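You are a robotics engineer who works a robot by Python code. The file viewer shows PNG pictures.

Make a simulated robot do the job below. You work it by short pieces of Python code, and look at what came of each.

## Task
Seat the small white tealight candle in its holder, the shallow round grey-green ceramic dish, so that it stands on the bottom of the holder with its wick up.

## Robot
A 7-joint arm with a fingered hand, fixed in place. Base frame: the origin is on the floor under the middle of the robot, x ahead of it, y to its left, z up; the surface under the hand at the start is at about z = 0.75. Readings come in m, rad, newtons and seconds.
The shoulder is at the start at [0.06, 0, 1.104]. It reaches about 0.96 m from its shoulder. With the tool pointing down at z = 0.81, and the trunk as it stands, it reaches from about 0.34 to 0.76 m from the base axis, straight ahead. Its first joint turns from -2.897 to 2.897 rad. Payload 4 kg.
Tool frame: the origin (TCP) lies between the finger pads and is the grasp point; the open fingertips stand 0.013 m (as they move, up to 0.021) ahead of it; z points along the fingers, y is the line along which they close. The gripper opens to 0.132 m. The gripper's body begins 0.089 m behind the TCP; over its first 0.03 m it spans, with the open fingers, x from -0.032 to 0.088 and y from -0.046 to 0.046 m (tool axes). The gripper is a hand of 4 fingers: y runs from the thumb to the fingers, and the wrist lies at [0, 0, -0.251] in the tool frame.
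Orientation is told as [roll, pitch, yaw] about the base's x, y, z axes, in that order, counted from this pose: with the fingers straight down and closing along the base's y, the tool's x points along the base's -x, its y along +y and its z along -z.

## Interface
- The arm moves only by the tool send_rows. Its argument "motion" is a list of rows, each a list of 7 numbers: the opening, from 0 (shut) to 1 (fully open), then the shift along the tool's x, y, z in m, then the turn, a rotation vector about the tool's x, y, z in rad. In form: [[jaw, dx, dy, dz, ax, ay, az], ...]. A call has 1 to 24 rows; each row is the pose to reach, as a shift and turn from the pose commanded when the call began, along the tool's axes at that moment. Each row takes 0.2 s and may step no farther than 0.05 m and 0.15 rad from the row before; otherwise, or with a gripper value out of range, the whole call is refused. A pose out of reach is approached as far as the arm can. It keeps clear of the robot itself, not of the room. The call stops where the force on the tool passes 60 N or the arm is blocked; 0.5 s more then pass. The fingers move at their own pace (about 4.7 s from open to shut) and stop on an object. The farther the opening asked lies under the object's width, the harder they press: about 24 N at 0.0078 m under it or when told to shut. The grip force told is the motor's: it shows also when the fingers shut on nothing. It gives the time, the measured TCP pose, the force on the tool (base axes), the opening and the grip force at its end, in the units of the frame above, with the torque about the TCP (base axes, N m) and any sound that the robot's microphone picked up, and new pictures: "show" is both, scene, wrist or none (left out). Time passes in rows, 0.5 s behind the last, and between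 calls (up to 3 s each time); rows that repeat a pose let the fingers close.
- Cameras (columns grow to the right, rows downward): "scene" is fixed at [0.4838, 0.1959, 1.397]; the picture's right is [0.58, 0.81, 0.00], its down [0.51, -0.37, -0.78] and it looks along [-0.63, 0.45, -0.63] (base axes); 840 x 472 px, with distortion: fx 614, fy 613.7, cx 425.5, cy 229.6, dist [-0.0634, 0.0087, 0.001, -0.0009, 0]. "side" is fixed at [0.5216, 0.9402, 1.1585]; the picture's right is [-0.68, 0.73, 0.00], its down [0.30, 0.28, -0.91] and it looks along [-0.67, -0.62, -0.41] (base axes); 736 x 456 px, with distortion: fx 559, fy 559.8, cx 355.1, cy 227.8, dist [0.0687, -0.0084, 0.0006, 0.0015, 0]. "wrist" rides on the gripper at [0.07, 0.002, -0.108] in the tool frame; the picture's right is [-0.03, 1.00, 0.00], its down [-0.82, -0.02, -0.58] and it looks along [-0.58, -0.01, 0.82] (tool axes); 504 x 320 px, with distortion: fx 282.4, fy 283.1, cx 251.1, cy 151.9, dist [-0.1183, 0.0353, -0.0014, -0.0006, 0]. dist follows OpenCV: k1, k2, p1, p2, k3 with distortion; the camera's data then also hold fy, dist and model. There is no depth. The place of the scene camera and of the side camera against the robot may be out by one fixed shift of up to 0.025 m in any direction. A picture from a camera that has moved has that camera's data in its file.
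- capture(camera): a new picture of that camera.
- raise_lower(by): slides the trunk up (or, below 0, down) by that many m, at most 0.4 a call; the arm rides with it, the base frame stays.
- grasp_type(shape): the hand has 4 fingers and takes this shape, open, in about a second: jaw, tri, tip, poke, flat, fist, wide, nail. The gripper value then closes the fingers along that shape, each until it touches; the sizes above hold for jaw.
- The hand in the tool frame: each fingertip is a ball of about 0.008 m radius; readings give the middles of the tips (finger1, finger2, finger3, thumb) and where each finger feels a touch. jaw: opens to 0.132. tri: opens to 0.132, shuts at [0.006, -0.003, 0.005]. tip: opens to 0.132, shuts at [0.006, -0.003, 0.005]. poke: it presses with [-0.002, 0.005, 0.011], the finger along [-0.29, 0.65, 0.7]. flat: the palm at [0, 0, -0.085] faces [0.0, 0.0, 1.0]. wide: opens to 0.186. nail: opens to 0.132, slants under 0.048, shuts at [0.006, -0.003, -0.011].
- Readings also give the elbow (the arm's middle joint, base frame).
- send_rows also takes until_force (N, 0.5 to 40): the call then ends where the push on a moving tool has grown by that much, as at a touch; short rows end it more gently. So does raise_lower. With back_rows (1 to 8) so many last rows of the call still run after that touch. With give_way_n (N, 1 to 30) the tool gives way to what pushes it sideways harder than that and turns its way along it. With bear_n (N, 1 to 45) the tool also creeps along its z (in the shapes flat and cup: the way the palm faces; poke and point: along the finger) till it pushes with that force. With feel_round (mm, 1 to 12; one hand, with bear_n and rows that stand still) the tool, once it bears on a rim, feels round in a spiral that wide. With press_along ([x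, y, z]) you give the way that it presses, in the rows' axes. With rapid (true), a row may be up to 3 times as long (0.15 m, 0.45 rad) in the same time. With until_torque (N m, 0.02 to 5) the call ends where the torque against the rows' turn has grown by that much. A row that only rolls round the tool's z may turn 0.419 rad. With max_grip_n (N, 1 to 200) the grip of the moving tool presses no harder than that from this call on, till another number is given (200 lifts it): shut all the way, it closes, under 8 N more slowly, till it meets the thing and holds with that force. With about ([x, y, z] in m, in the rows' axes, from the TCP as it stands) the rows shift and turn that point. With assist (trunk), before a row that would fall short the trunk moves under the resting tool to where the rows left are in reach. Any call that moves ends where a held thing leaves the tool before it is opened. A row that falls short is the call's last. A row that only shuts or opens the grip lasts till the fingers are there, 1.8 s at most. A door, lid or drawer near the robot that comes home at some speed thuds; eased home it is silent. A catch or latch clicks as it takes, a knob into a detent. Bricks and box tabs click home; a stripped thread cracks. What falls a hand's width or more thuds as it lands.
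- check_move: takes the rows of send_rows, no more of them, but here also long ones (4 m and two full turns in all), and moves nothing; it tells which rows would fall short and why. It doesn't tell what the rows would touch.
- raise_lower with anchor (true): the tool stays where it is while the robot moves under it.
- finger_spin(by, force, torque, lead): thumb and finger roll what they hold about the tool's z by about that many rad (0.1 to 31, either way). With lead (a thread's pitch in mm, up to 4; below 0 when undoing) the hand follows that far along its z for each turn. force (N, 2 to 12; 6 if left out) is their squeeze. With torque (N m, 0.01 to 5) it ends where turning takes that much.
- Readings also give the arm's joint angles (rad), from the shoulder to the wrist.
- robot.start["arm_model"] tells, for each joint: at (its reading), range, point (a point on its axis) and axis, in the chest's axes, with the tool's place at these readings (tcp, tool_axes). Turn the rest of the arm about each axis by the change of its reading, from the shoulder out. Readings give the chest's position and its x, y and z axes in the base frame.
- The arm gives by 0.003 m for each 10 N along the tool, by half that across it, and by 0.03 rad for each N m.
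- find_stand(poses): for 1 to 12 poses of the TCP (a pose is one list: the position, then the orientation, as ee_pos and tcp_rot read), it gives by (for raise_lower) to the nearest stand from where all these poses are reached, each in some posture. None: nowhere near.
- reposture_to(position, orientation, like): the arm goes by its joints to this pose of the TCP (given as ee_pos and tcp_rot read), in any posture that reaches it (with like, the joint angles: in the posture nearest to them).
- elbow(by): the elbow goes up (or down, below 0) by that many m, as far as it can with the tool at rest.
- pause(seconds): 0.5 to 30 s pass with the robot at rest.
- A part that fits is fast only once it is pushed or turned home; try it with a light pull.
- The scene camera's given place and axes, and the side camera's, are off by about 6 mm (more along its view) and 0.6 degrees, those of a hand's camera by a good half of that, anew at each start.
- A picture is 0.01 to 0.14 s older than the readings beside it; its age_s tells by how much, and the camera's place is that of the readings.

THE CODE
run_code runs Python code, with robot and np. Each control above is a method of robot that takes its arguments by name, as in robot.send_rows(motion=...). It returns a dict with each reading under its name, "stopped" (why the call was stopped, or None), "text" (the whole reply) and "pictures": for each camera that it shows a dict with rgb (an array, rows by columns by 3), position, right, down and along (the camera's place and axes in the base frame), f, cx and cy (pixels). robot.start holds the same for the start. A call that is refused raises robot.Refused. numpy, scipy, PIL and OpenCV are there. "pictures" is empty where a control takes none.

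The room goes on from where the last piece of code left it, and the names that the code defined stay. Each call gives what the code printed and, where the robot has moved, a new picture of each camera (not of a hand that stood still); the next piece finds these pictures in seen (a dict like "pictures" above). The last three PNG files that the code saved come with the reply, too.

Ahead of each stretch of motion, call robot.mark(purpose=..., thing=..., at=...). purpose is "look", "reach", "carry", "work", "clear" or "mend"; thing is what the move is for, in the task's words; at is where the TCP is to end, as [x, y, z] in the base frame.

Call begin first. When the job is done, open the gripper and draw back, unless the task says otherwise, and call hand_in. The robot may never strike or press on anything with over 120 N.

Request:
begin()

```text
The code runs in /workdir/runs/start0.
time_s: 0.0
ee_pos: [-0.2877, 0.485, 1.0444]
tcp_rot: [0.001, 0.003, 0.001]
force: [-0.3, -0.2, 0.8]
ft_torque: [-0.02, 0.0, 0.03]
gripper_width: 0.1321
finger_force: 0.2
shape: jaw
fingertips: [[0.0172, 0.0741, 0.0055], [-0.018, 0.0741, 0.0052], [-0.0175, -0.0743, 0.0048], [0.0176, -0.0742, 0.0057]]
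joint angles: [-1.74, 0.871, 0.92, 1.168, -0.667, 1.396, 1.009]
elbow: [-0.0199, 0.2878, 1.3248]
trunk travel left (down, up): [-0.549, 0.041]
chest position: [0.0001, -0.0006, 1.1027]
chest axes: [[1.0, 0.0, 0.0], [0.0, 1.0, -0.0001], [0.0, 0.0001, 1.0]]
at 0 s; pictures: scene, wrist, side
```

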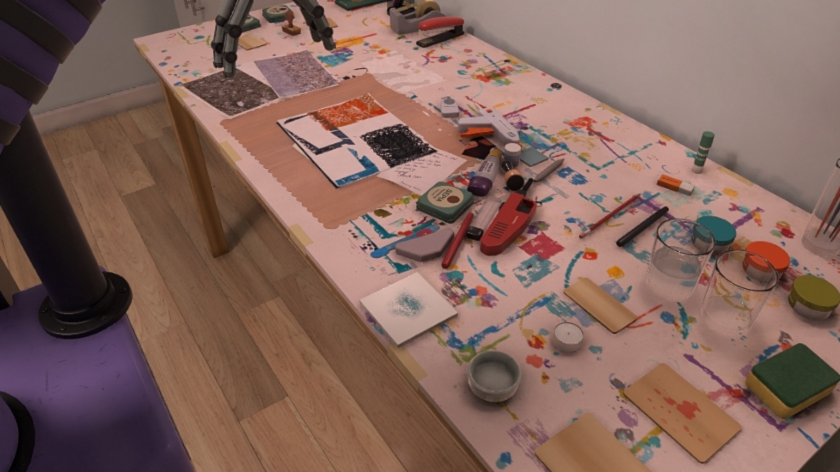

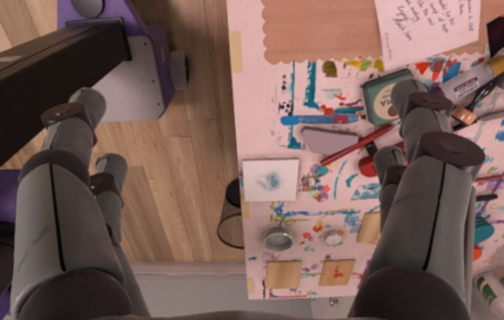

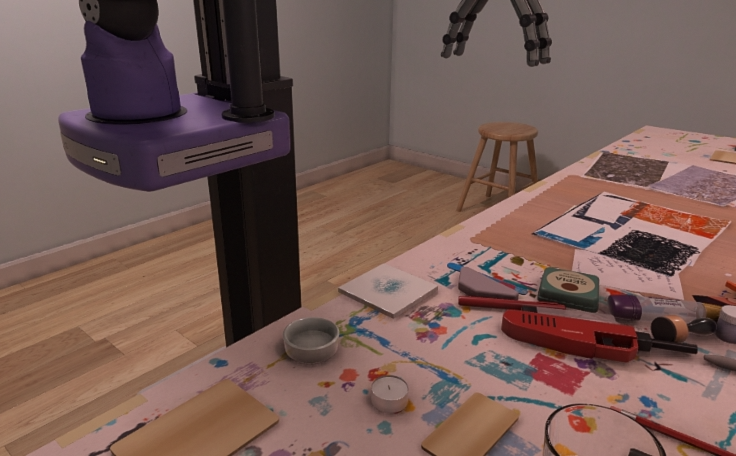

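```python
import cv2, numpy as np
from PIL import Image
S=robot.start
print(S.keys())
P=S['pictures']
for k,v in P.items():
    print(k,{a:(b if a!='rgb' else b.shape) for a,b in v.items()})
print(S['arm_model'])
def crop(p,x0,y0,x1,y1,s,name):
    im=cv2.resize(p['rgb'][y0:y1,x0:x1],None,fx=s,fy=s,interpolation=cv2.INTER_CUBIC)
    Image.fromarray(im).save(name)
crop(P['scene'],450,300,610,420,6,'a.png')
crop(P['side'],270,305,430,425,6,'b.png')
crop(P['wrist'],250,205,370,275,8,'c.png')
```

```text
dict_keys(['stopped', 'text', 'time_s', 'ee_pos', 'tcp_rot', 'force', 'ft_torque', 'gripper_width', 'finger_force', 'shape', 'fingertips', 'joint angles', 'elbow', 'trunk travel left (down, up)', 'chest position', 'chest axes', 'pictures', 'arm_model'])
scene {'position': array([0.4838, 0.1959, 1.397 ]), 'right': array([0.5812, 0.8137, 0.    ]), 'down': array([ 0.5116, -0.3654, -0.7776]), 'along': array([-0.6328,  0.452 , -0.6287]), 'f': 614.0, 'cx': 425.5, 'cy': 229.6, 'fy': 613.7, 'dist': array([-0.0634,  0.0087,  0.001 , -0.0009,  0.    ]), 'model': 'radial', 'age_s': 0.065, 'rgb': (472, 840, 3)}
wrist {'position': array([-0.3564,  0.4856,  1.1539]), 'right': array([2.520e-02, 9.997e-01, 1.000e-04]), 'down': array([ 0.8156, -0.0205,  0.5783]), 'along': array([ 0.5781, -0.0145, -0.8158]), 'f': 282.4, 'cx': 251.1, 'cy': 151.9, 'fy': 283.1, 'dist': array([-0.1183,  0.0353, -0.0014, -0.0006,  0.    ]), 'model': 'radial', 'age_s': 0.022, 'rgb': (320, 504, 3)}
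side {'position': array([0.5216, 0.9402, 1.1585]), 'right': array([-0.6801,  0.7331,  0.    ]), 'down': array([ 0.3012,  0.2794, -0.9117]), 'along': array([-0.6684, -0.6201, -0.4108]), 'f': 559.0, 'cx': 355.1, 'cy': 227.8, 'fy': 559.8, 'dist': array([ 0.0687, -0.0084,  0.0006,  0.0015,  0.    ]), 'model': 'radial', 'age_s': 0.069, 'rgb': (456, 736, 3)}
{'at': [-1.74062, 0.87162, 0.92031, 1.16815, -0.66689, 1.39557, 1.00828], 'range': [[-2.86234, 2.86234], [-1.46608, 2.05949], [-2.56563, 2.56563], [0.03491, 2.56563], [-2.86234, 2.86234], [-2.00713, 2.00713], [-3.00197, 3.00197]], 'point': [[0.06, -0.0001, -0.1654], [0.06, -0.0002, 0.0002], [0.0456, 0.0835, 0.0716], [-0.0197, 0.288, 0.2207], [-0.0998, 0.3659, 0.2313], [-0.2869, 0.4839, 0.1922], [-0.2869, 0.4839, 0.1222]], 'axis': [[0.0, 0.0001, -1.0], [-0.9856, -0.1691, 0.0], [-0.1294, 0.7542, 0.6437], [-0.5103, -0.6073, 0.609], [-0.8329, 0.5253, -0.1742], [-0.5334, -0.8459, -0.0002], [0.0, 0.0002, -1.0]], 'slides': [False, False, False, False, False, False, False], 'tcp': [-0.2869, 0.4839, -0.0591], 'tool_axes': [[-1.0, 0.0001, 0.0], [0.0001, 1.0, 0.0002], [0.0, 0.0002, -1.0]]}
at 0 s; pictures: a.png, b.png, c.png
```

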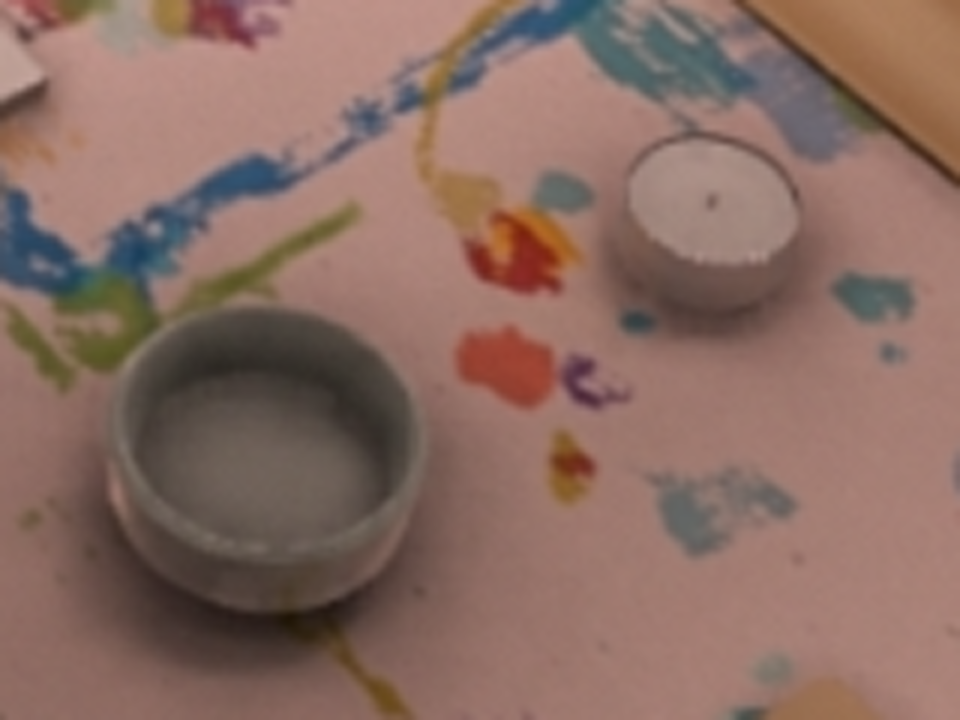

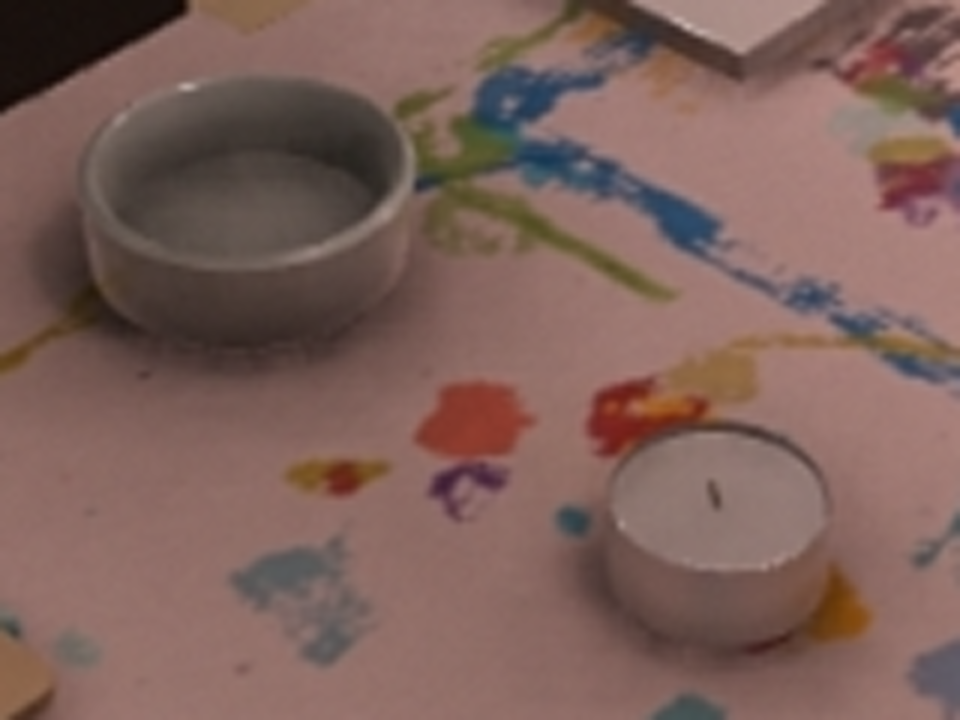

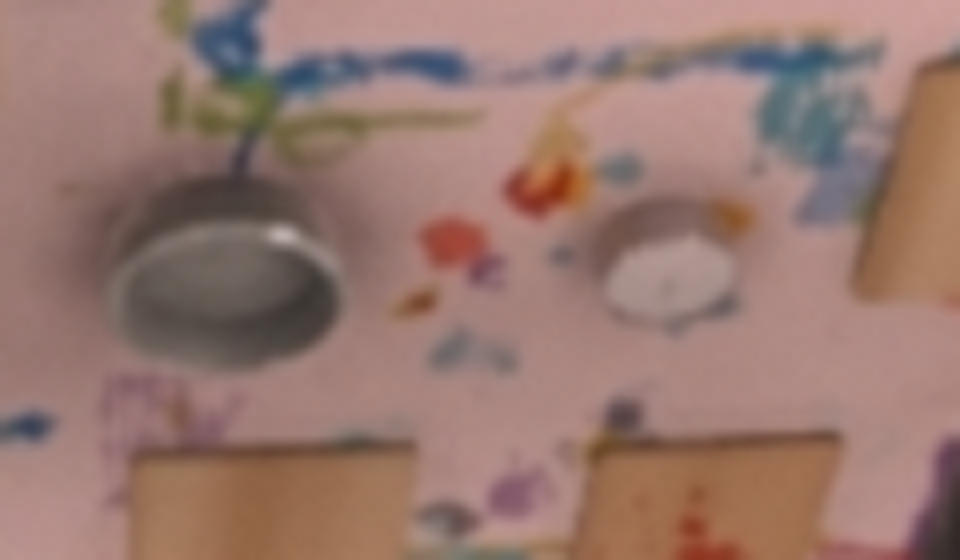

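```python
def K(p): return np.array([[p['f'],0,p['cx']],[0,p.get('fy',p['f']),p['cy']],[0,0,1.]])
def Rm(p): return np.array([p['right'],p['down'],p['along']])
def ray(p,uv):
    n=cv2.undistortPoints(np.array(uv,float).reshape(1,1,2),K(p),np.array(p['dist'])).ravel()
    d=Rm(p).T@np.array([n[0],n[1],1]); return np.array(p['position']),d/np.linalg.norm(d)
def proj(p,X):
    X=np.atleast_2d(X); c=(X-p['position'])@Rm(p).T
    return cv2.projectPoints(c,np.zeros(3),np.zeros(3),K(p),np.array(p['dist']))[0].reshape(-1,2)
def onz(p,uv,z):
    o,d=ray(p,uv); return o+d*(z-o[2])/d[2]
def tri(obs):
    A=np.zeros((3,3));b=np.zeros(3);rs=[ray(p,uv) for p,uv in obs]
    for o,d in rs:
        M=np.eye(3)-np.outer(d,d);A+=M;b+=M@o
    X=np.linalg.solve(A,b)
    return X,[round(float(np.linalg.norm(np.cross(X-o,d))),4) for o,d in rs]
a=lambda x,y:(450+(x+.5)/6-.5,300+(y+.5)/6-.5)
b=lambda x,y:(270+(x+.5)/6-.5,305+(y+.5)/6-.5)
c=lambda x,y:(250+(x+.5)/8-.5,205+(y+.5)/8-.5)
F={'candle':(a(714,199),b(720,497),c(671,281)),'dish':(a(266,432),b(248,172),c(226,297)),
'red':(a(506,365),b(475,419),c(453,243)),'teal':(a(637,321),b(573,520),c(560,256)),'ry':(a(572,465),b(341,478),c(418,302)),'greentip':(a(358,209),b(675,296),c(482,118))}
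np.set_printoptions(precision=4,suppress=True)
for k,(u,v,w) in F.items():
    print(k,tri([(P['scene'],u),(P['side'],v)]),tri([(P['scene'],u),(P['side'],v),(P['wrist'],w)]))
    print('    ',onz(P['scene'],u,.75),onz(P['side'],v,.75),onz(P['wrist'],w,.75))
```

```text
candle (array([0.1609, 0.6602, 0.7831]), [0.0077, 0.0077]) (array([0.1563, 0.6575, 0.7761]), [0.011, 0.007, 0.0065])
     [0.1346 0.6905 0.75  ] [0.1402 0.6373 0.75  ] [0.1832 0.6628 0.75  ]
dish (array([0.1542, 0.5374, 0.7866]), [0.0081, 0.0081]) (array([0.1499, 0.5342, 0.7808]), [0.0104, 0.0079, 0.0056])
     [0.1249 0.5623 0.75  ] [0.1298 0.5012 0.75  ] [0.1843 0.5336 0.75  ]
red (array([0.1595, 0.6022, 0.7667]), [0.0079, 0.0079]) (array([0.1554, 0.5993, 0.7606]), [0.0106, 0.0075, 0.0058])
     [0.142  0.6175 0.75  ] [0.1548 0.5901 0.75  ] [0.1623 0.5971 0.75  ]
teal (array([0.1676, 0.6334, 0.7671]), [0.0079, 0.0079]) (array([0.1633, 0.6306, 0.7605]), [0.0109, 0.0074, 0.0062])
     [0.1501 0.6501 0.75  ] [0.1629 0.622  0.75  ] [0.1698 0.6285 0.75  ]
ry (array([0.187 , 0.5957, 0.7664]), [0.0079, 0.0079]) (array([0.1829, 0.5924, 0.7599]), [0.0107, 0.0075, 0.0062])
     [0.1705 0.6102 0.75  ] [0.1833 0.5835 0.75  ] [0.189  0.5895 0.75  ]
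greentip (array([0.1075, 0.6054, 0.7668]), [0.0078, 0.0078]) (array([0.103 , 0.6023, 0.7608]), [0.0107, 0.0071, 0.006])
     [0.0883 0.6212 0.75  ] [0.1011 0.5935 0.75  ] [0.1096 0.5998 0.75  ]
at 0 s; pictures: none, as the robot has not moved
```

```python
crop(P['side'],420,0,580,90,6,'a.png')
crop(P['scene'],190,0,350,90,6,'b.png')
# fingertips seen by fixed cameras -> their shift
from scipy.spatial.transform import Rotation as Rot
R0=np.diag([-1.,1,-1])
def Rt(r): return Rot.from_euler('xyz',r).as_matrix()@R0
tips=np.array(S['ee_pos'])+np.array(S['fingertips'])@Rt(S['tcp_rot']).T
print((proj(P['side'],tips)-[420,0]+.5)*6,(proj(P['scene'],tips)-[190,0]+.5)*6)
print(robot.find_stand(poses=[[0.165,0.657,0.77,0,0,0],[0.157,0.533,0.78,0,0,0]]))
print(robot.find_stand(poses=[[0.165,0.657,0.77,0,0,-1.57],[0.157,0.533,0.78,0,0,-1.57]]))
```

```text
[[762.4538 368.0512]
 [694.6672 383.6178]
 [175.0137 331.7041]
 [248.1451 321.7352]] [[745.1331 320.218 ]
 [813.8253 367.1777]
 [213.1034 531.6272]
 [157.3604 479.1401]]
{'stopped': None, 'text': 'by: -0.1', 'by': -0.1, 'pictures': {}}
{'stopped': None, 'text': 'by: -0.1', 'by': -0.1, 'pictures': {}}
at 0 s; pictures: scene, wrist, side, a.png, b.png
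```

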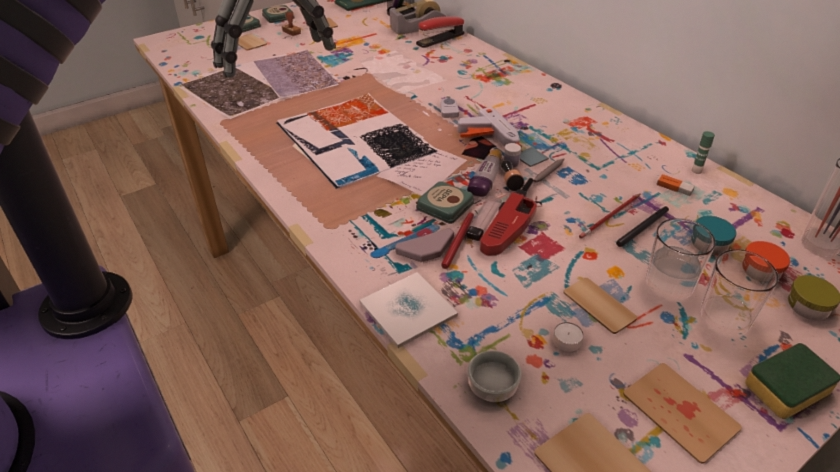

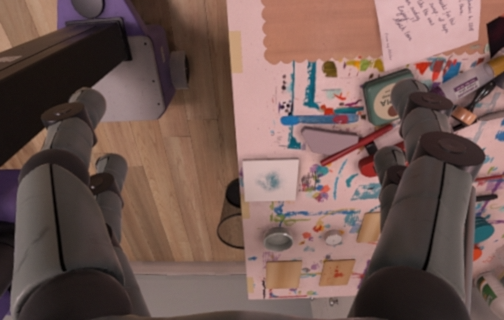

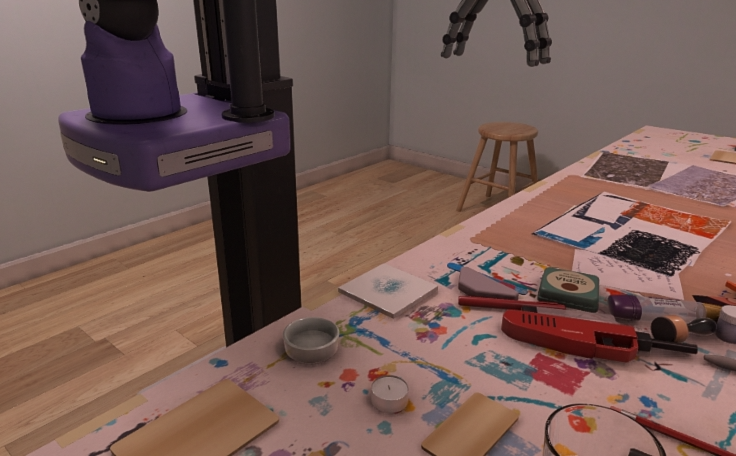

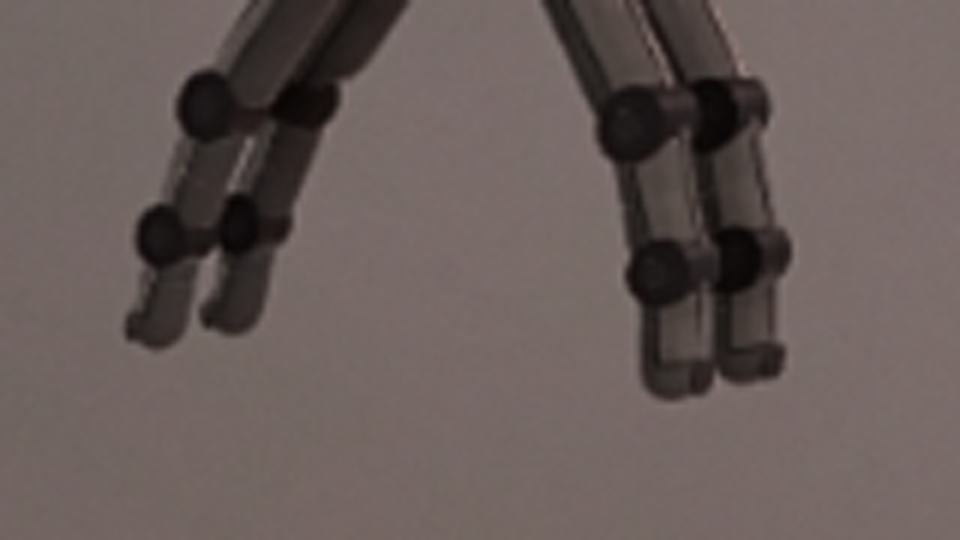

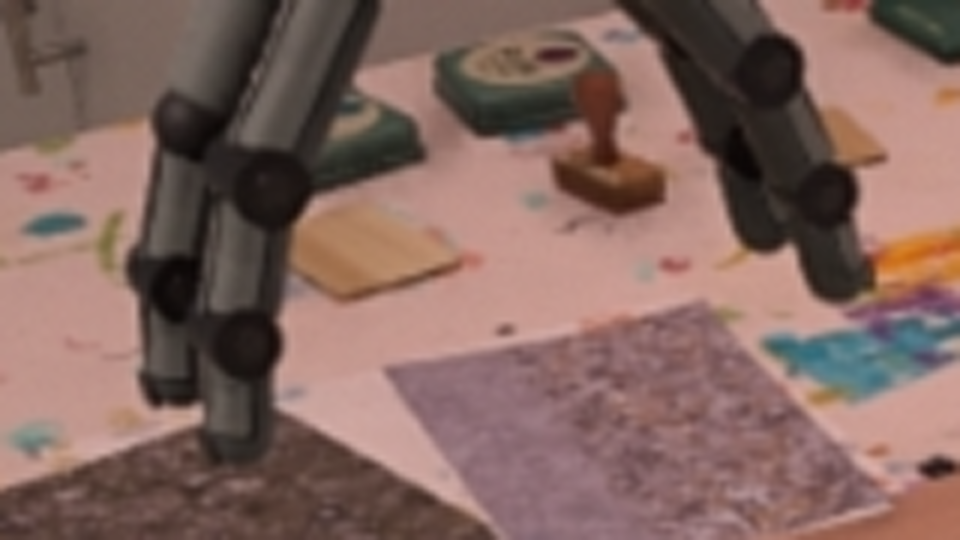

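```python
print('jars',onz(P['scene'],(670,283),.762),onz(P['scene'],(722,326),.762))
cur=np.array(S['ee_pos'])
for tgt in ([0.165,0.657,0.85],[0.165,0.657,0.77]):
    d=R0.T@(np.array(tgt)-cur)
    print(robot.check_move(motion=[[0.45,*d,0,0,0]])['text'])
```

```text
jars [0.1615 0.8771 0.762 ] [0.2598 0.8654 0.762 ]
every row is in reach
fingertips at the last pose, as now bent (base frame): [[0.148, 0.73, 0.845], [0.184, 0.73, 0.845], [0.184, 0.582, 0.845], [0.148, 0.582, 0.845]]
every row is in reach
fingertips at the last pose, as now bent (base frame): [[0.148, 0.73, 0.765], [0.184, 0.73, 0.765], [0.184, 0.582, 0.765], [0.148, 0.582, 0.765]]
at 0 s; pictures: scene, wrist, side
```

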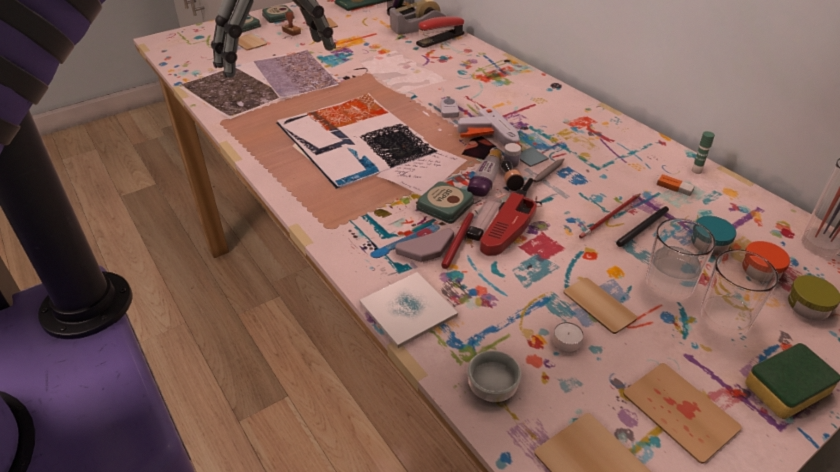

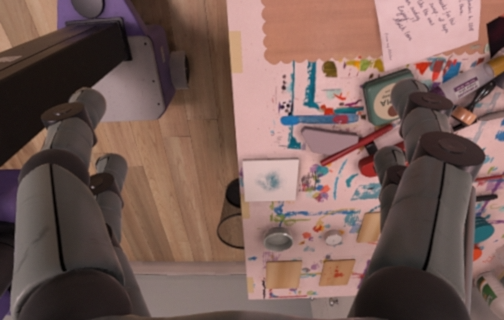

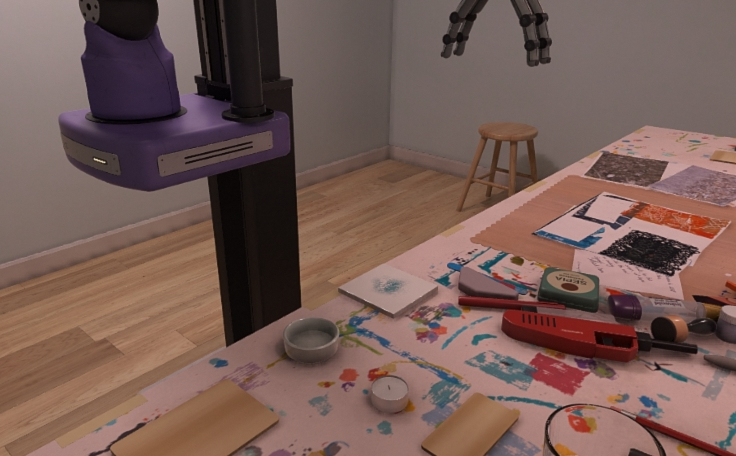

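```python
cmd=np.array([-0.2870,0.4840,1.0440])
log=[S]
def go(tgt,jaw,n,via=None,**kw):
    global cmd
    tgt=np.array(tgt,float); rows=[]
    for i in range(1,n+1):
        t=i/n; s=t*t*(3-2*t)
        p=cmd+(tgt-cmd)*s if via is None else (1-s)**2*cmd+2*s*(1-s)*np.array(via)+s*s*tgt
        rows.append([jaw,*(R0.T@(p-cmd)),0,0,0])
    r=robot.send_rows(motion=[[float(x) for x in w] for w in rows],**kw)
    cmd=tgt if r['stopped'] is None else np.array(r['ee_pos'])
    log.append(r); print(r['text']); return r
robot.mark(purpose='reach',thing='small white tealight candle',at=[0.163,0.657,0.835])
r1=go([0.163,0.657,0.835],0.42,19,via=[0.03,0.606,0.985])
```

```text
time_s: 4.3
ee_pos: [0.1627, 0.6581, 0.8367]
tcp_rot: [0.001, 0.003, 0.001]
force: [-0.6, 0.1, 0.1]
ft_torque: [0.0, -0.01, 0.0]
gripper_width: 0.0546
finger_force: 0.1
shape: jaw
fingertips: [[0.018, 0.036, 0.005], [-0.0172, 0.0355, 0.0046], [-0.018, -0.0361, 0.0052], [0.0183, -0.0359, 0.0038]]
joint angles: [-1.124, 1.299, 0.794, 0.876, -0.822, 1.216, 0.178]
elbow: [0.1908, 0.3407, 1.1786]
joints allow a turn about the tool's z of: [3.316, -3.316]
trunk travel left (down, up): [-0.549, 0.041]
chest position: [0.0002, -0.0006, 1.1028]
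chest axes: [[1.0, 0.0, -0.0001], [0.0, 1.0, -0.0001], [0.0001, 0.0001, 1.0]]
at 4 s; pictures: scene, wrist, side
```

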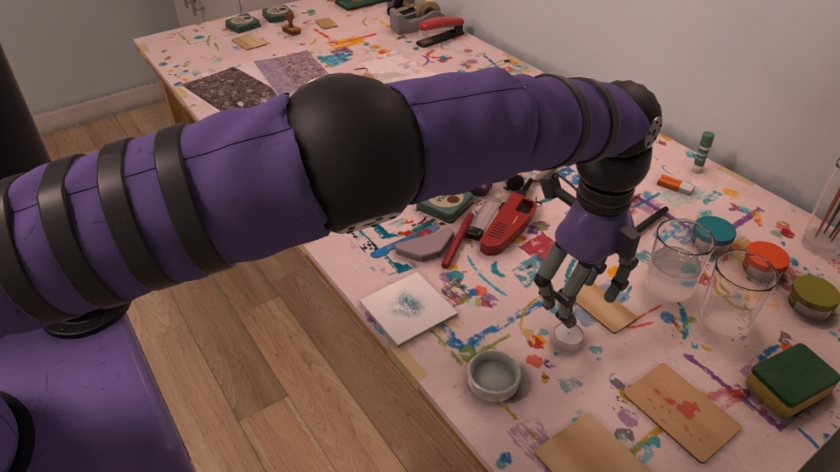

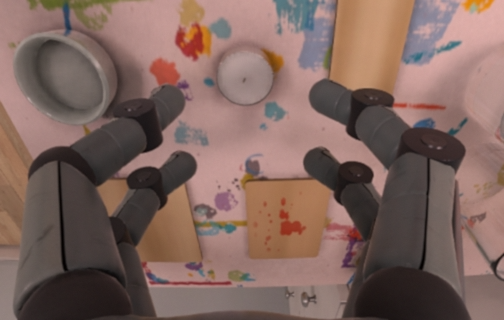

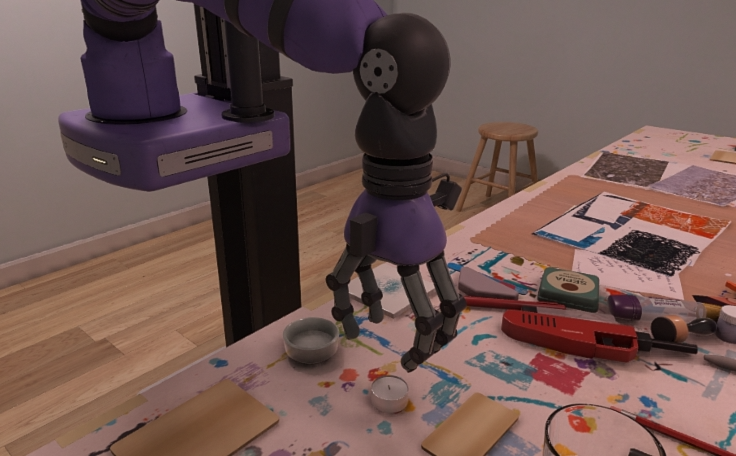

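```python
P1=dict(seen)
print({a_:b_ for a_,b_ in P1['wrist'].items() if a_!='rgb'})
def avg(cam,n=8):
    ps=[]
    for i in range(n):
        r=robot.capture(camera=cam); ps.append(r['pictures'][cam] if 'pictures' in r else r)
    p=dict(ps[0]); p['rgb']=np.mean([q['rgb'].astype(float) for q in ps],0).round().astype(np.uint8); return p
crop(P1['wrist'],0,0,360,200,4,'a.png')
crop(P1['side'],310,280,470,425,7,'b.png')
crop(P1['scene'],510,250,650,365,7,'c.png')
tips1=np.array(r1['ee_pos'])+np.array(r1['fingertips'])@Rt(r1['tcp_rot']).T
print((proj(P1['wrist'],tips1)+.5)*4,(proj(P1['side'],tips1)-[310,280]+.5)*7,(proj(P1['scene'],tips1)-[510,250]+.5)*7,sep='\n')
```

```text
{'position': array([0.0928, 0.6589, 0.9433]), 'right': array([ 0.025 ,  0.9997, -0.0002]), 'down': array([ 0.8155, -0.0203,  0.5784]), 'along': array([ 0.5782, -0.0146, -0.8157]), 'f': 282.4, 'cx': 251.1, 'cy': 151.9, 'fy': 283.1, 'dist': array([-0.1183,  0.0353, -0.0014, -0.0006,  0.    ]), 'model': 'radial', 'age_s': 0.025}
[[1343.7109  396.8948]
 [1300.4477  657.0755]
 [ 733.9331  670.4384]
 [ 678.4933  414.4146]]
[[873.9571 483.0762]
 [713.8742 599.5179]
 [309.4337 387.043 ]
 [476.624  273.8412]]
[[531.4824 312.2662]
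 [673.4135 424.0371]
 [397.2307 606.2264]
 [252.4346 474.4223]]
at 4 s; pictures: a.png, b.png, c.png
```

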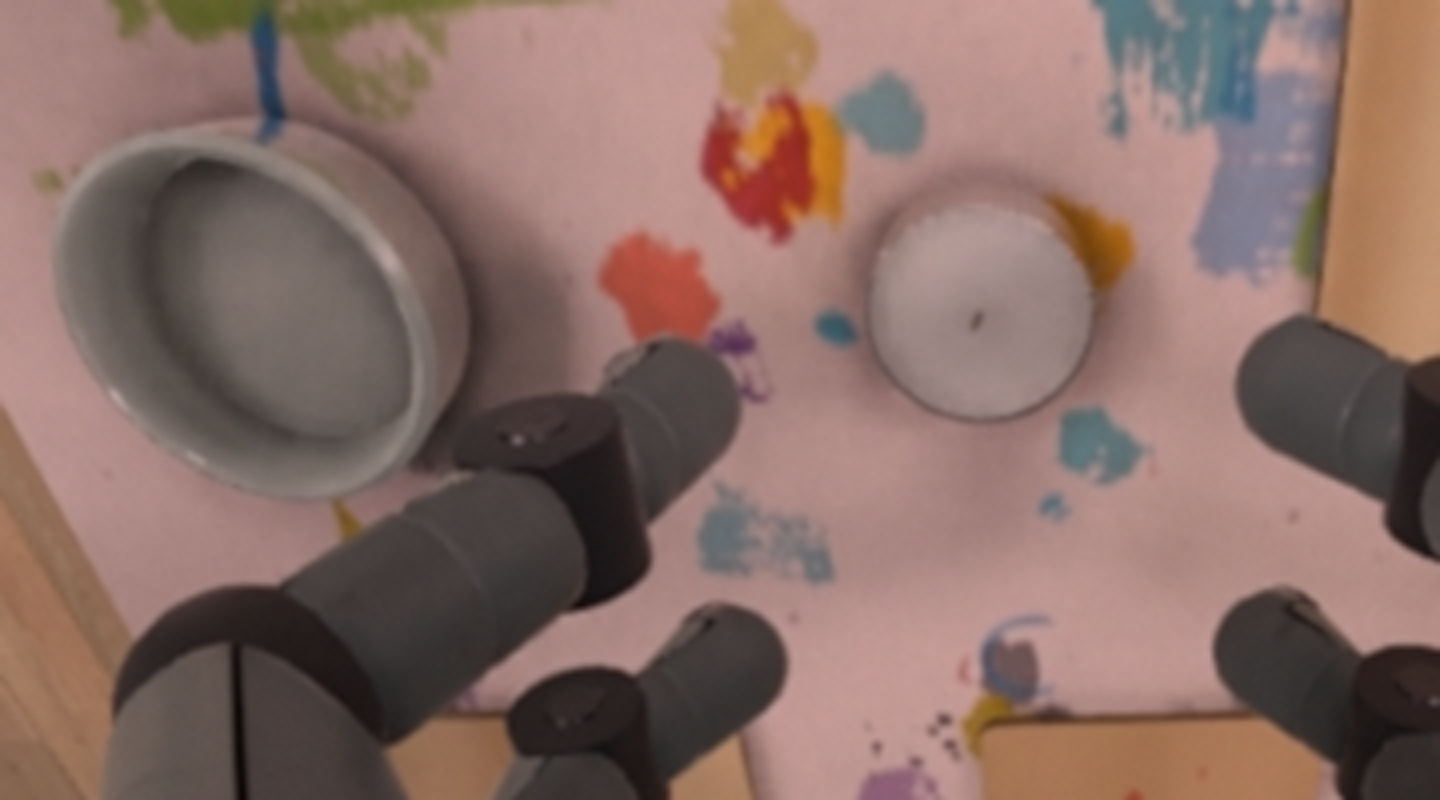

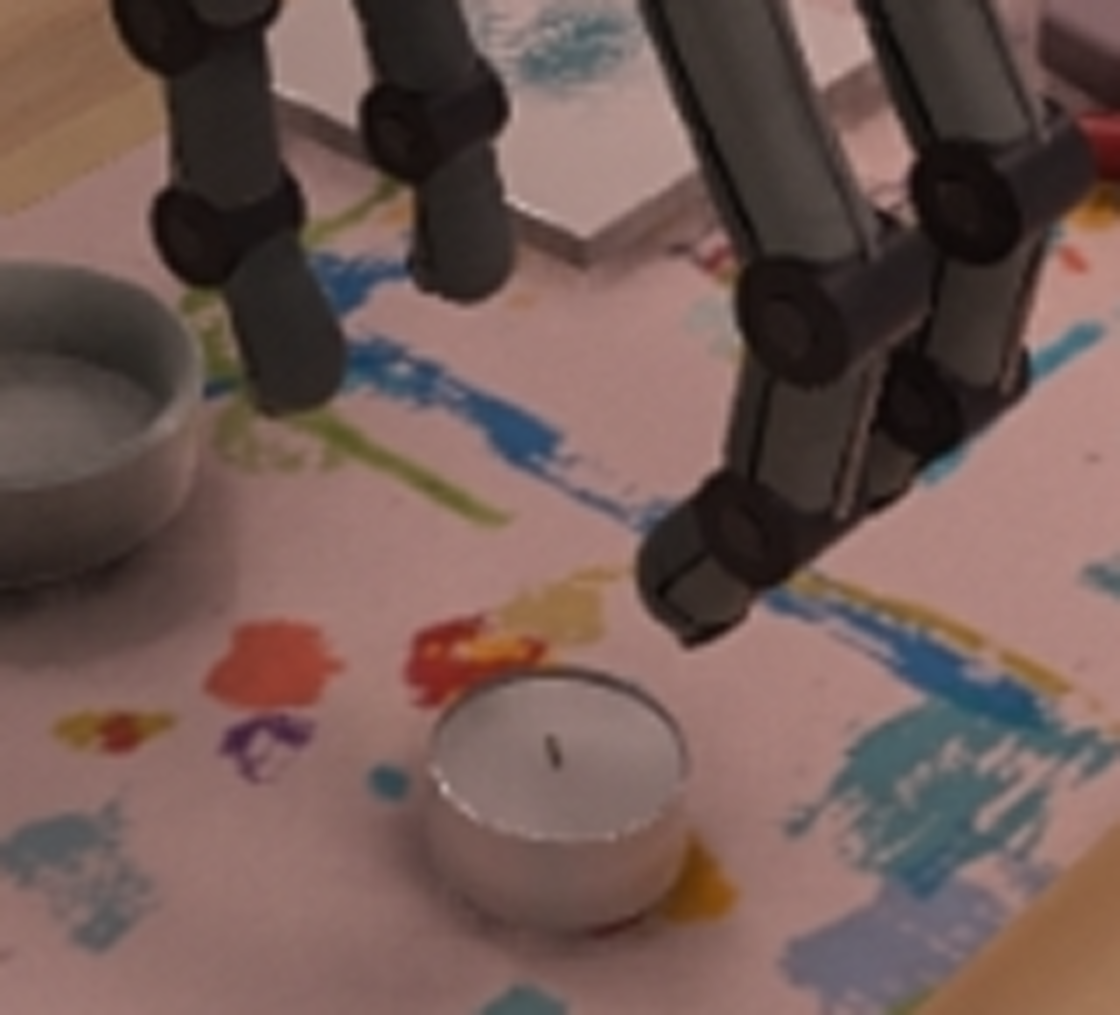

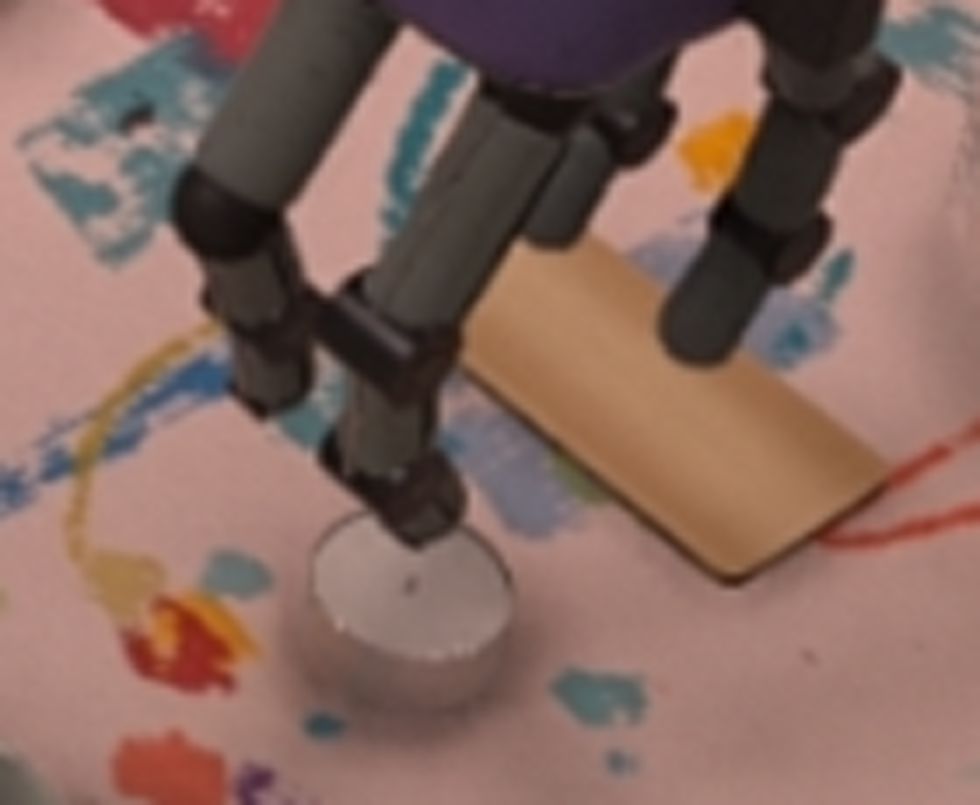

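```python
from scipy.optimize import least_squares
mk=lambda x0,y0,s:(lambda x,y:(x0+(x+.5)/s-.5,y0+(y+.5)/s-.5))
w1=mk(0,0,4); sd1=mk(310,280,7); sc1=mk(510,250,7); sd0=mk(420,0,6); sc0=mk(190,0,6)
T0=np.array([[.018,.0742,.005],[-.018,.0742,.005],[-.018,-.0742,.005],[.018,-.0742,.005]])
T1=np.array([[.018,.0358,.005],[-.018,.0358,.005],[-.018,-.0358,.005],[.018,-.0358,.005]])
def fk(r):
    m=S['arm_model']; p=np.array(m['tcp']); A=np.array(m['tool_axes']).T
    for i in range(6,-1,-1):
        Q=Rot.from_rotvec(np.array(m['axis'][i])*(r['joint angles'][i]-m['at'][i])).as_matrix()
        p=Q@(p-m['point'][i])+m['point'][i]; A=Q@A
    return p+np.array(r['chest position']),Rot.from_matrix(A@R0.T).as_rotvec()
print(fk(S),fk(r1))
print(P['wrist']['position']-S['ee_pos'],P1['wrist']['position']-r1['ee_pos'])
e0=np.array([-0.2871,0.4842,1.0447]); e1=np.array([0.1628,0.6574,0.8357])
off=np.array([-0.0698,0.0015,0.108])
W0=dict(P['wrist'],position=e0+off); W1=dict(P1['wrist'],position=e1+off)
def corr(p,x):
    Q=Rot.from_rotvec(x[3:6]).as_matrix()
    return dict(p,position=p['position']+x[:3],right=Q@p['right'],down=Q@p['down'],along=Q@p['along'])
tipobs=[('w1',e1+T1@R0.T,[w1(1308,388),w1(1276,651),w1(726,664),w1(669,408)]),
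('side',(e1+T1@R0.T)[1:],[sd1(693,575),sd1(293,362),sd1(463,251)]),
('scene',e1+T1@R0.T,[sc1(552,207),sc1(702,323),sc1(424,497),sc1(272,370)]),
('side',e0+T0@R0.T,[sd0(746,354),sd0(673,368),sd0(158,320),sd0(234,306)]),
('scene',e0+T0@R0.T,[sc0(765,220),sc0(836,269),sc0(236,430),sc0(172,378)])]
feats=[{'scene':a(506,365),'side':b(475,419),'w0':c(453,243),'w1':w1(660,290)},
{'scene':a(637,321),'side':b(573,520),'w0':c(560,256),'w1':w1(835,328)},
{'scene':a(572,465),'side':b(341,478),'w0':c(418,302)},
{'scene':a(358,209),'side':b(675,296),'w0':c(482,118)},
{'scene':a(562,191),'w0':c(620,168),'w1':w1(884,115)},
{'scene':a(892,353),'w1':w1(1053,507)},
{'scene':a(798,558),'side':b(243,668),'w1':w1(794,618)}]
def cams(x): return {'scene':corr(P['scene'],x[0:6]),'side':corr(P['side'],x[6:12]),'w0':corr(W0,x[12:18]),'w1':corr(W1,x[12:18])}
def ba(feats,x0=None):
    def res(x):
        C=cams(x); o=[]
        for k,X,uv in tipobs: o+=list((proj(C[k],X)-uv).ravel()/0.7)
        for i,f in enumerate(feats):
            X=[x[19+2*i],x[20+2*i],x[18]]
            for k,uv in f.items(): o+=list((proj(C[k],X)[0]-uv)/0.5)
        o+=list(x[0:3]/.015)+list(x[3:6]/.008)+list(x[6:9]/.015)+list(x[9:12]/.008)+list(x[12:15]/.003)+list(x[15:18]/.005)
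        return np.array(o)
    xi=np.r_[np.zeros(18),.75] if x0 is None else x0[:19]
    C=cams(xi)
    for f in feats:
        k=list(f)[0]; xi=np.r_[xi,onz(C[k],f[k],xi[18])[:2]]
    s=least_squares(res,xi,loss='soft_l1',x_scale=0.001)
    cov=np.linalg.inv(s.jac.T@s.jac)
    print(s.x[:19],np.sqrt(np.diag(cov))[:19],np.sqrt(np.mean(s.fun**2)))
    return s.x
X=ba(feats); C=cams(X)
def rect(p,z,x0=0.0,x1=0.40,y0=0.45,y1=0.85,res=0.001):
    xs,ys=np.meshgrid(np.arange(x0,x1,res),np.arange(y0,y1,res),indexing='ij')
    uv=proj(p,np.c_[xs.ravel(),ys.ravel(),np.full(xs.size,z)]).reshape(*xs.shape,2).astype(np.float32)
    return cv2.remap(p['rgb'],uv[...,0],uv[...,1],cv2.INTER_CUBIC)
Rr={k:rect(C[k],X[18]) for k in C}
Image.fromarray(np.vstack([np.hstack([Rr['scene'],Rr['side']]),np.hstack([Rr['w0'],Rr['w1']])])).save('a.png')
```

```text
(array([-0.2863,  0.4836,  1.0439]), array([ 0.0008, -0.0005, -0.0017])) (array([0.1638, 0.657 , 0.835 ]), array([ 0.0007, -0.    , -0.0009]))
[-0.0687  0.0006  0.1095] [-0.0699  0.0008  0.1066]
[ 0.0044 -0.0069 -0.0105 -0.0051 -0.009   0.0038  0.0025  0.0029 -0.0035
 -0.0007  0.001  -0.0025 -0.0008  0.0022  0.0025 -0.0005  0.0036 -0.0048
  0.7499] [0.004  0.0048 0.0048 0.0051 0.0057 0.005  0.0015 0.0025 0.0034 0.0042
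 0.0034 0.0025 0.0004 0.0004 0.0006 0.0033 0.0021 0.0019 0.0007] 0.4530922660046369
at 4 s; pictures: a.png
```

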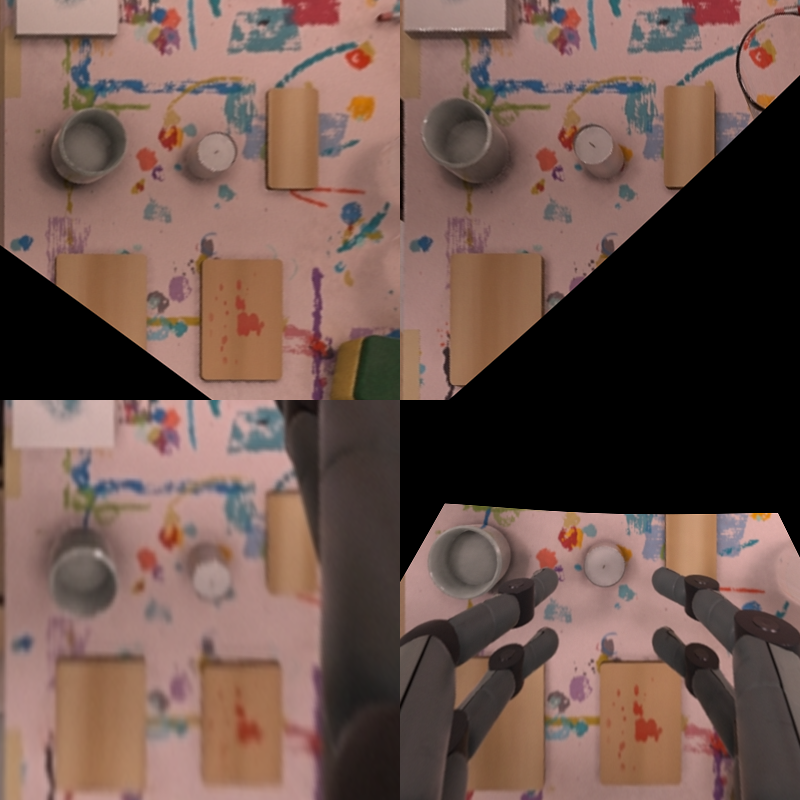

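```python
def circ(obs,x0,fix=None):
    def res(x):
        o=[]
        for p,pts in obs:
            for uv in pts:
                q=onz(p,uv,x[2]); o.append(np.hypot(*(q[:2]-x[:2]))-x[3])
        if fix is not None: o+=list((x[:2]-fix)*3)
        return np.array(o)*1000
    s=least_squares(res,x0,x_scale=.001); print(s.x,np.sqrt(np.mean(s.fun**2))); return s.x
cand=circ([(C['w1'],[w1(870,310),w1(1094,312),w1(982,423),w1(982,201),w1(902,390),w1(1062,390)]),
(C['side'],[b(607,497),b(833,500),b(718,421),b(722,571)]),
(C['scene'],[a(625,195),a(802,205),a(708,131),a(720,264)])],[.16,.657,.766,.019])
# crest of dish rim
dish=circ([(C['w1'],[w1(62,270),w1(175,142),w1(300,180),w1(392,270),w1(423,370),w1(310,490),w1(195,460),w1(117,397)]),
(C['side'],[b(88,180),b(408,165),b(250,78),b(250,263),b(187,87)]),
(C['scene'],[a(118,430),a(418,440),a(265,309),a(262,549)])],[.155,.535,.772,.031])
flo=circ([(C['w1'],[w1(148,260),w1(165,185),w1(205,370),w1(325,440),w1(262,420)]),
(C['side'],[b(255,150),b(160,176),b(350,172)]),
(C['scene'],[a(255,368),a(160,410),a(355,405)])],[.155,.535,.755,.027],fix=dish[:2])
th=np.linspace(0,2*np.pi,60)
def ring(c_,z=None,r=None):
    z=c_[2] if z is None else z; r=c_[3] if r is None else r
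    return np.c_[c_[0]+r*np.cos(th),c_[1]+r*np.sin(th),np.full(60,z)]
def over(p,x0,y0,x1,y1,s,name,rings):
    im=cv2.resize(p['rgb'][y0:y1,x0:x1],None,fx=s,fy=s,interpolation=cv2.INTER_CUBIC)
    im=np.clip(im*1.3,0,255).astype(np.uint8)
    for R_ in rings:
        for u in (proj(p,R_)-[x0,y0]+.5)*s-.5: cv2.circle(im,tuple(int(round(v)) for v in u),1,(0,255,0),-1)
    Image.fromarray(im).save(name)
rg=[ring(cand),ring(cand,.75),ring(dish),ring(flo)]
over(C['scene'],450,300,610,420,6,'a.png',rg);over(C['side'],270,305,430,425,6,'b.png',rg);over(C['w1'],0,0,300,150,4,'c.png',rg)
```

```text
[0.1594 0.6548 0.7666 0.0192] 0.3346007002206074
[0.1536 0.5308 0.7726 0.0309] 0.2989318157062613
[0.1538 0.531  0.7583 0.0262] 0.6598994133017917
at 4 s; pictures: a.png, b.png, c.png
```

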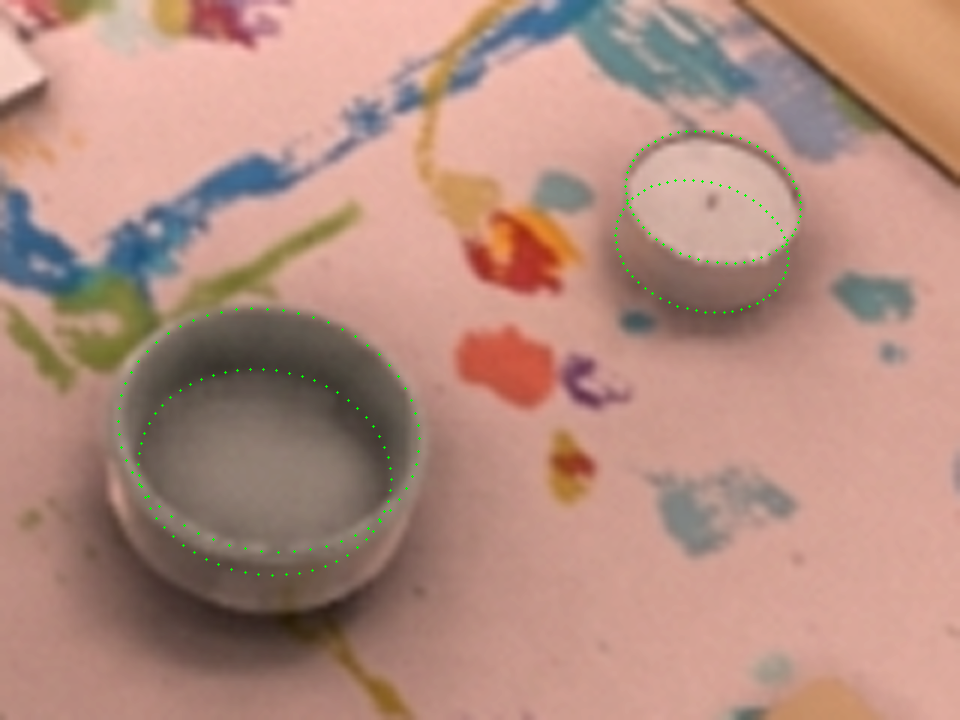

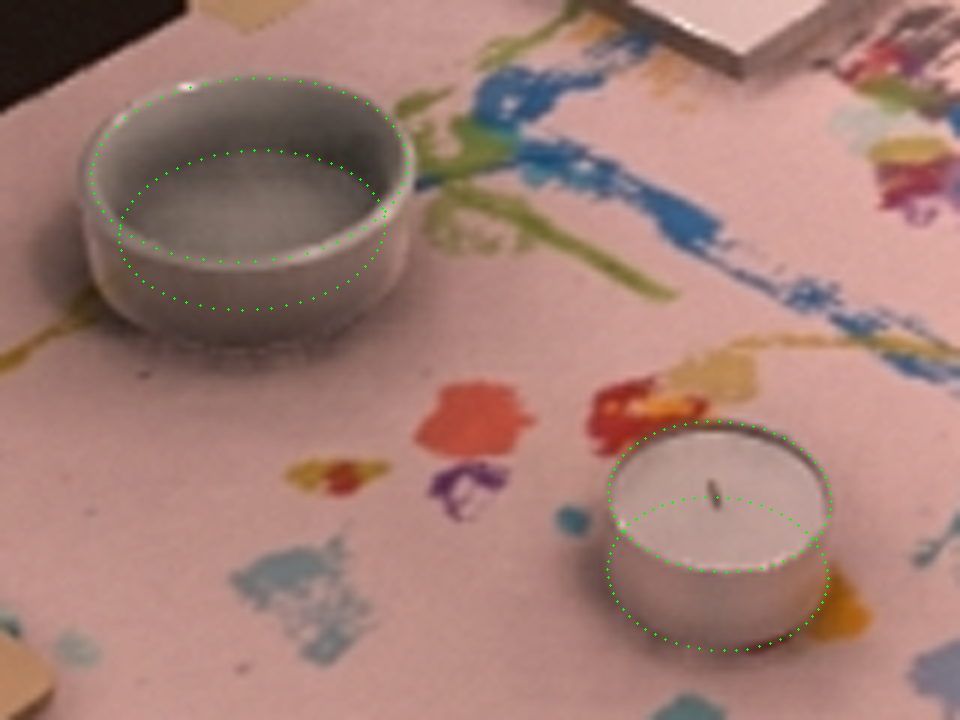

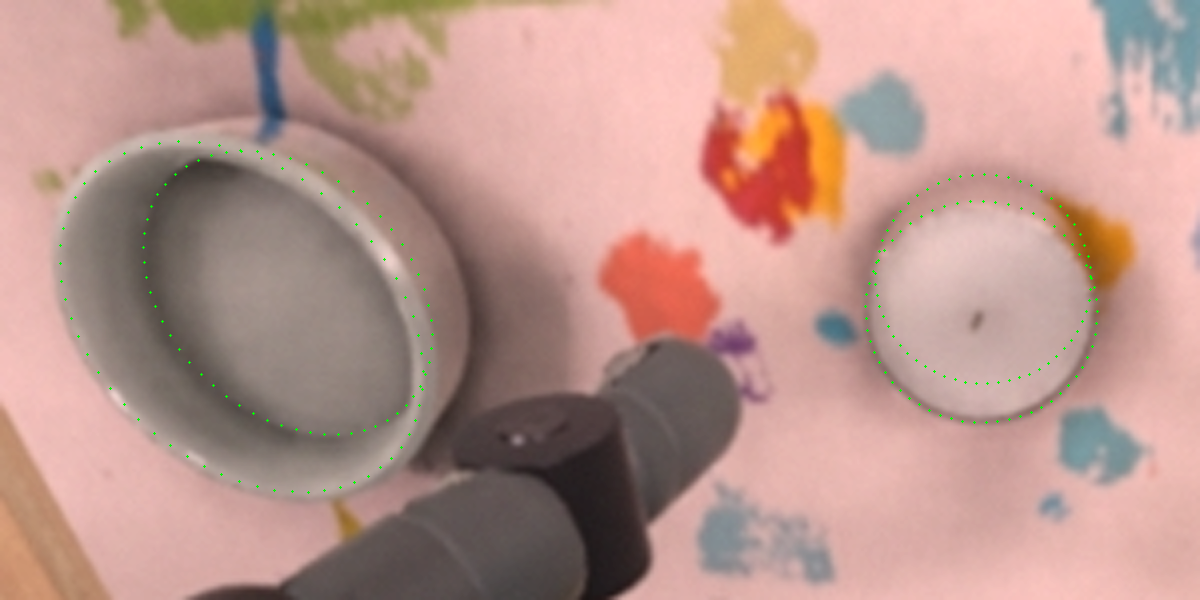

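```python
robot.mark(purpose='reach',thing='small white tealight candle',at=[0.1596,0.6544,0.7675])
r2=go([0.1596,0.6544,0.7675],0.32,8,via=[0.1596,0.6544,0.80])
```

```text
time_s: 6.3
ee_pos: [0.1596, 0.6556, 0.7673]
tcp_rot: [0.001, 0.003, 0.001]
force: [0.2, 0.9, 1.7]
ft_torque: [0.01, 0.0, 0.03]
gripper_width: 0.0423
finger_force: 0.0
shape: jaw
fingertips: [[0.018, 0.0296, 0.004], [-0.0179, 0.0293, 0.0058], [-0.0183, -0.0282, 0.0053], [0.0179, -0.0286, 0.0058]]
joint angles: [-1.147, 1.4, 0.749, 0.855, -0.84, 1.122, 0.183]
elbow: [0.1861, 0.3489, 1.1425]
joints allow a turn about the tool's z of: [3.316, -3.316]
trunk travel left (down, up): [-0.549, 0.041]
chest position: [0.0002, -0.0005, 1.1028]
chest axes: [[1.0, 0.0, -0.0001], [0.0, 1.0, -0.0002], [0.0001, 0.0002, 1.0]]
at 6 s; pictures: scene, wrist, side
```

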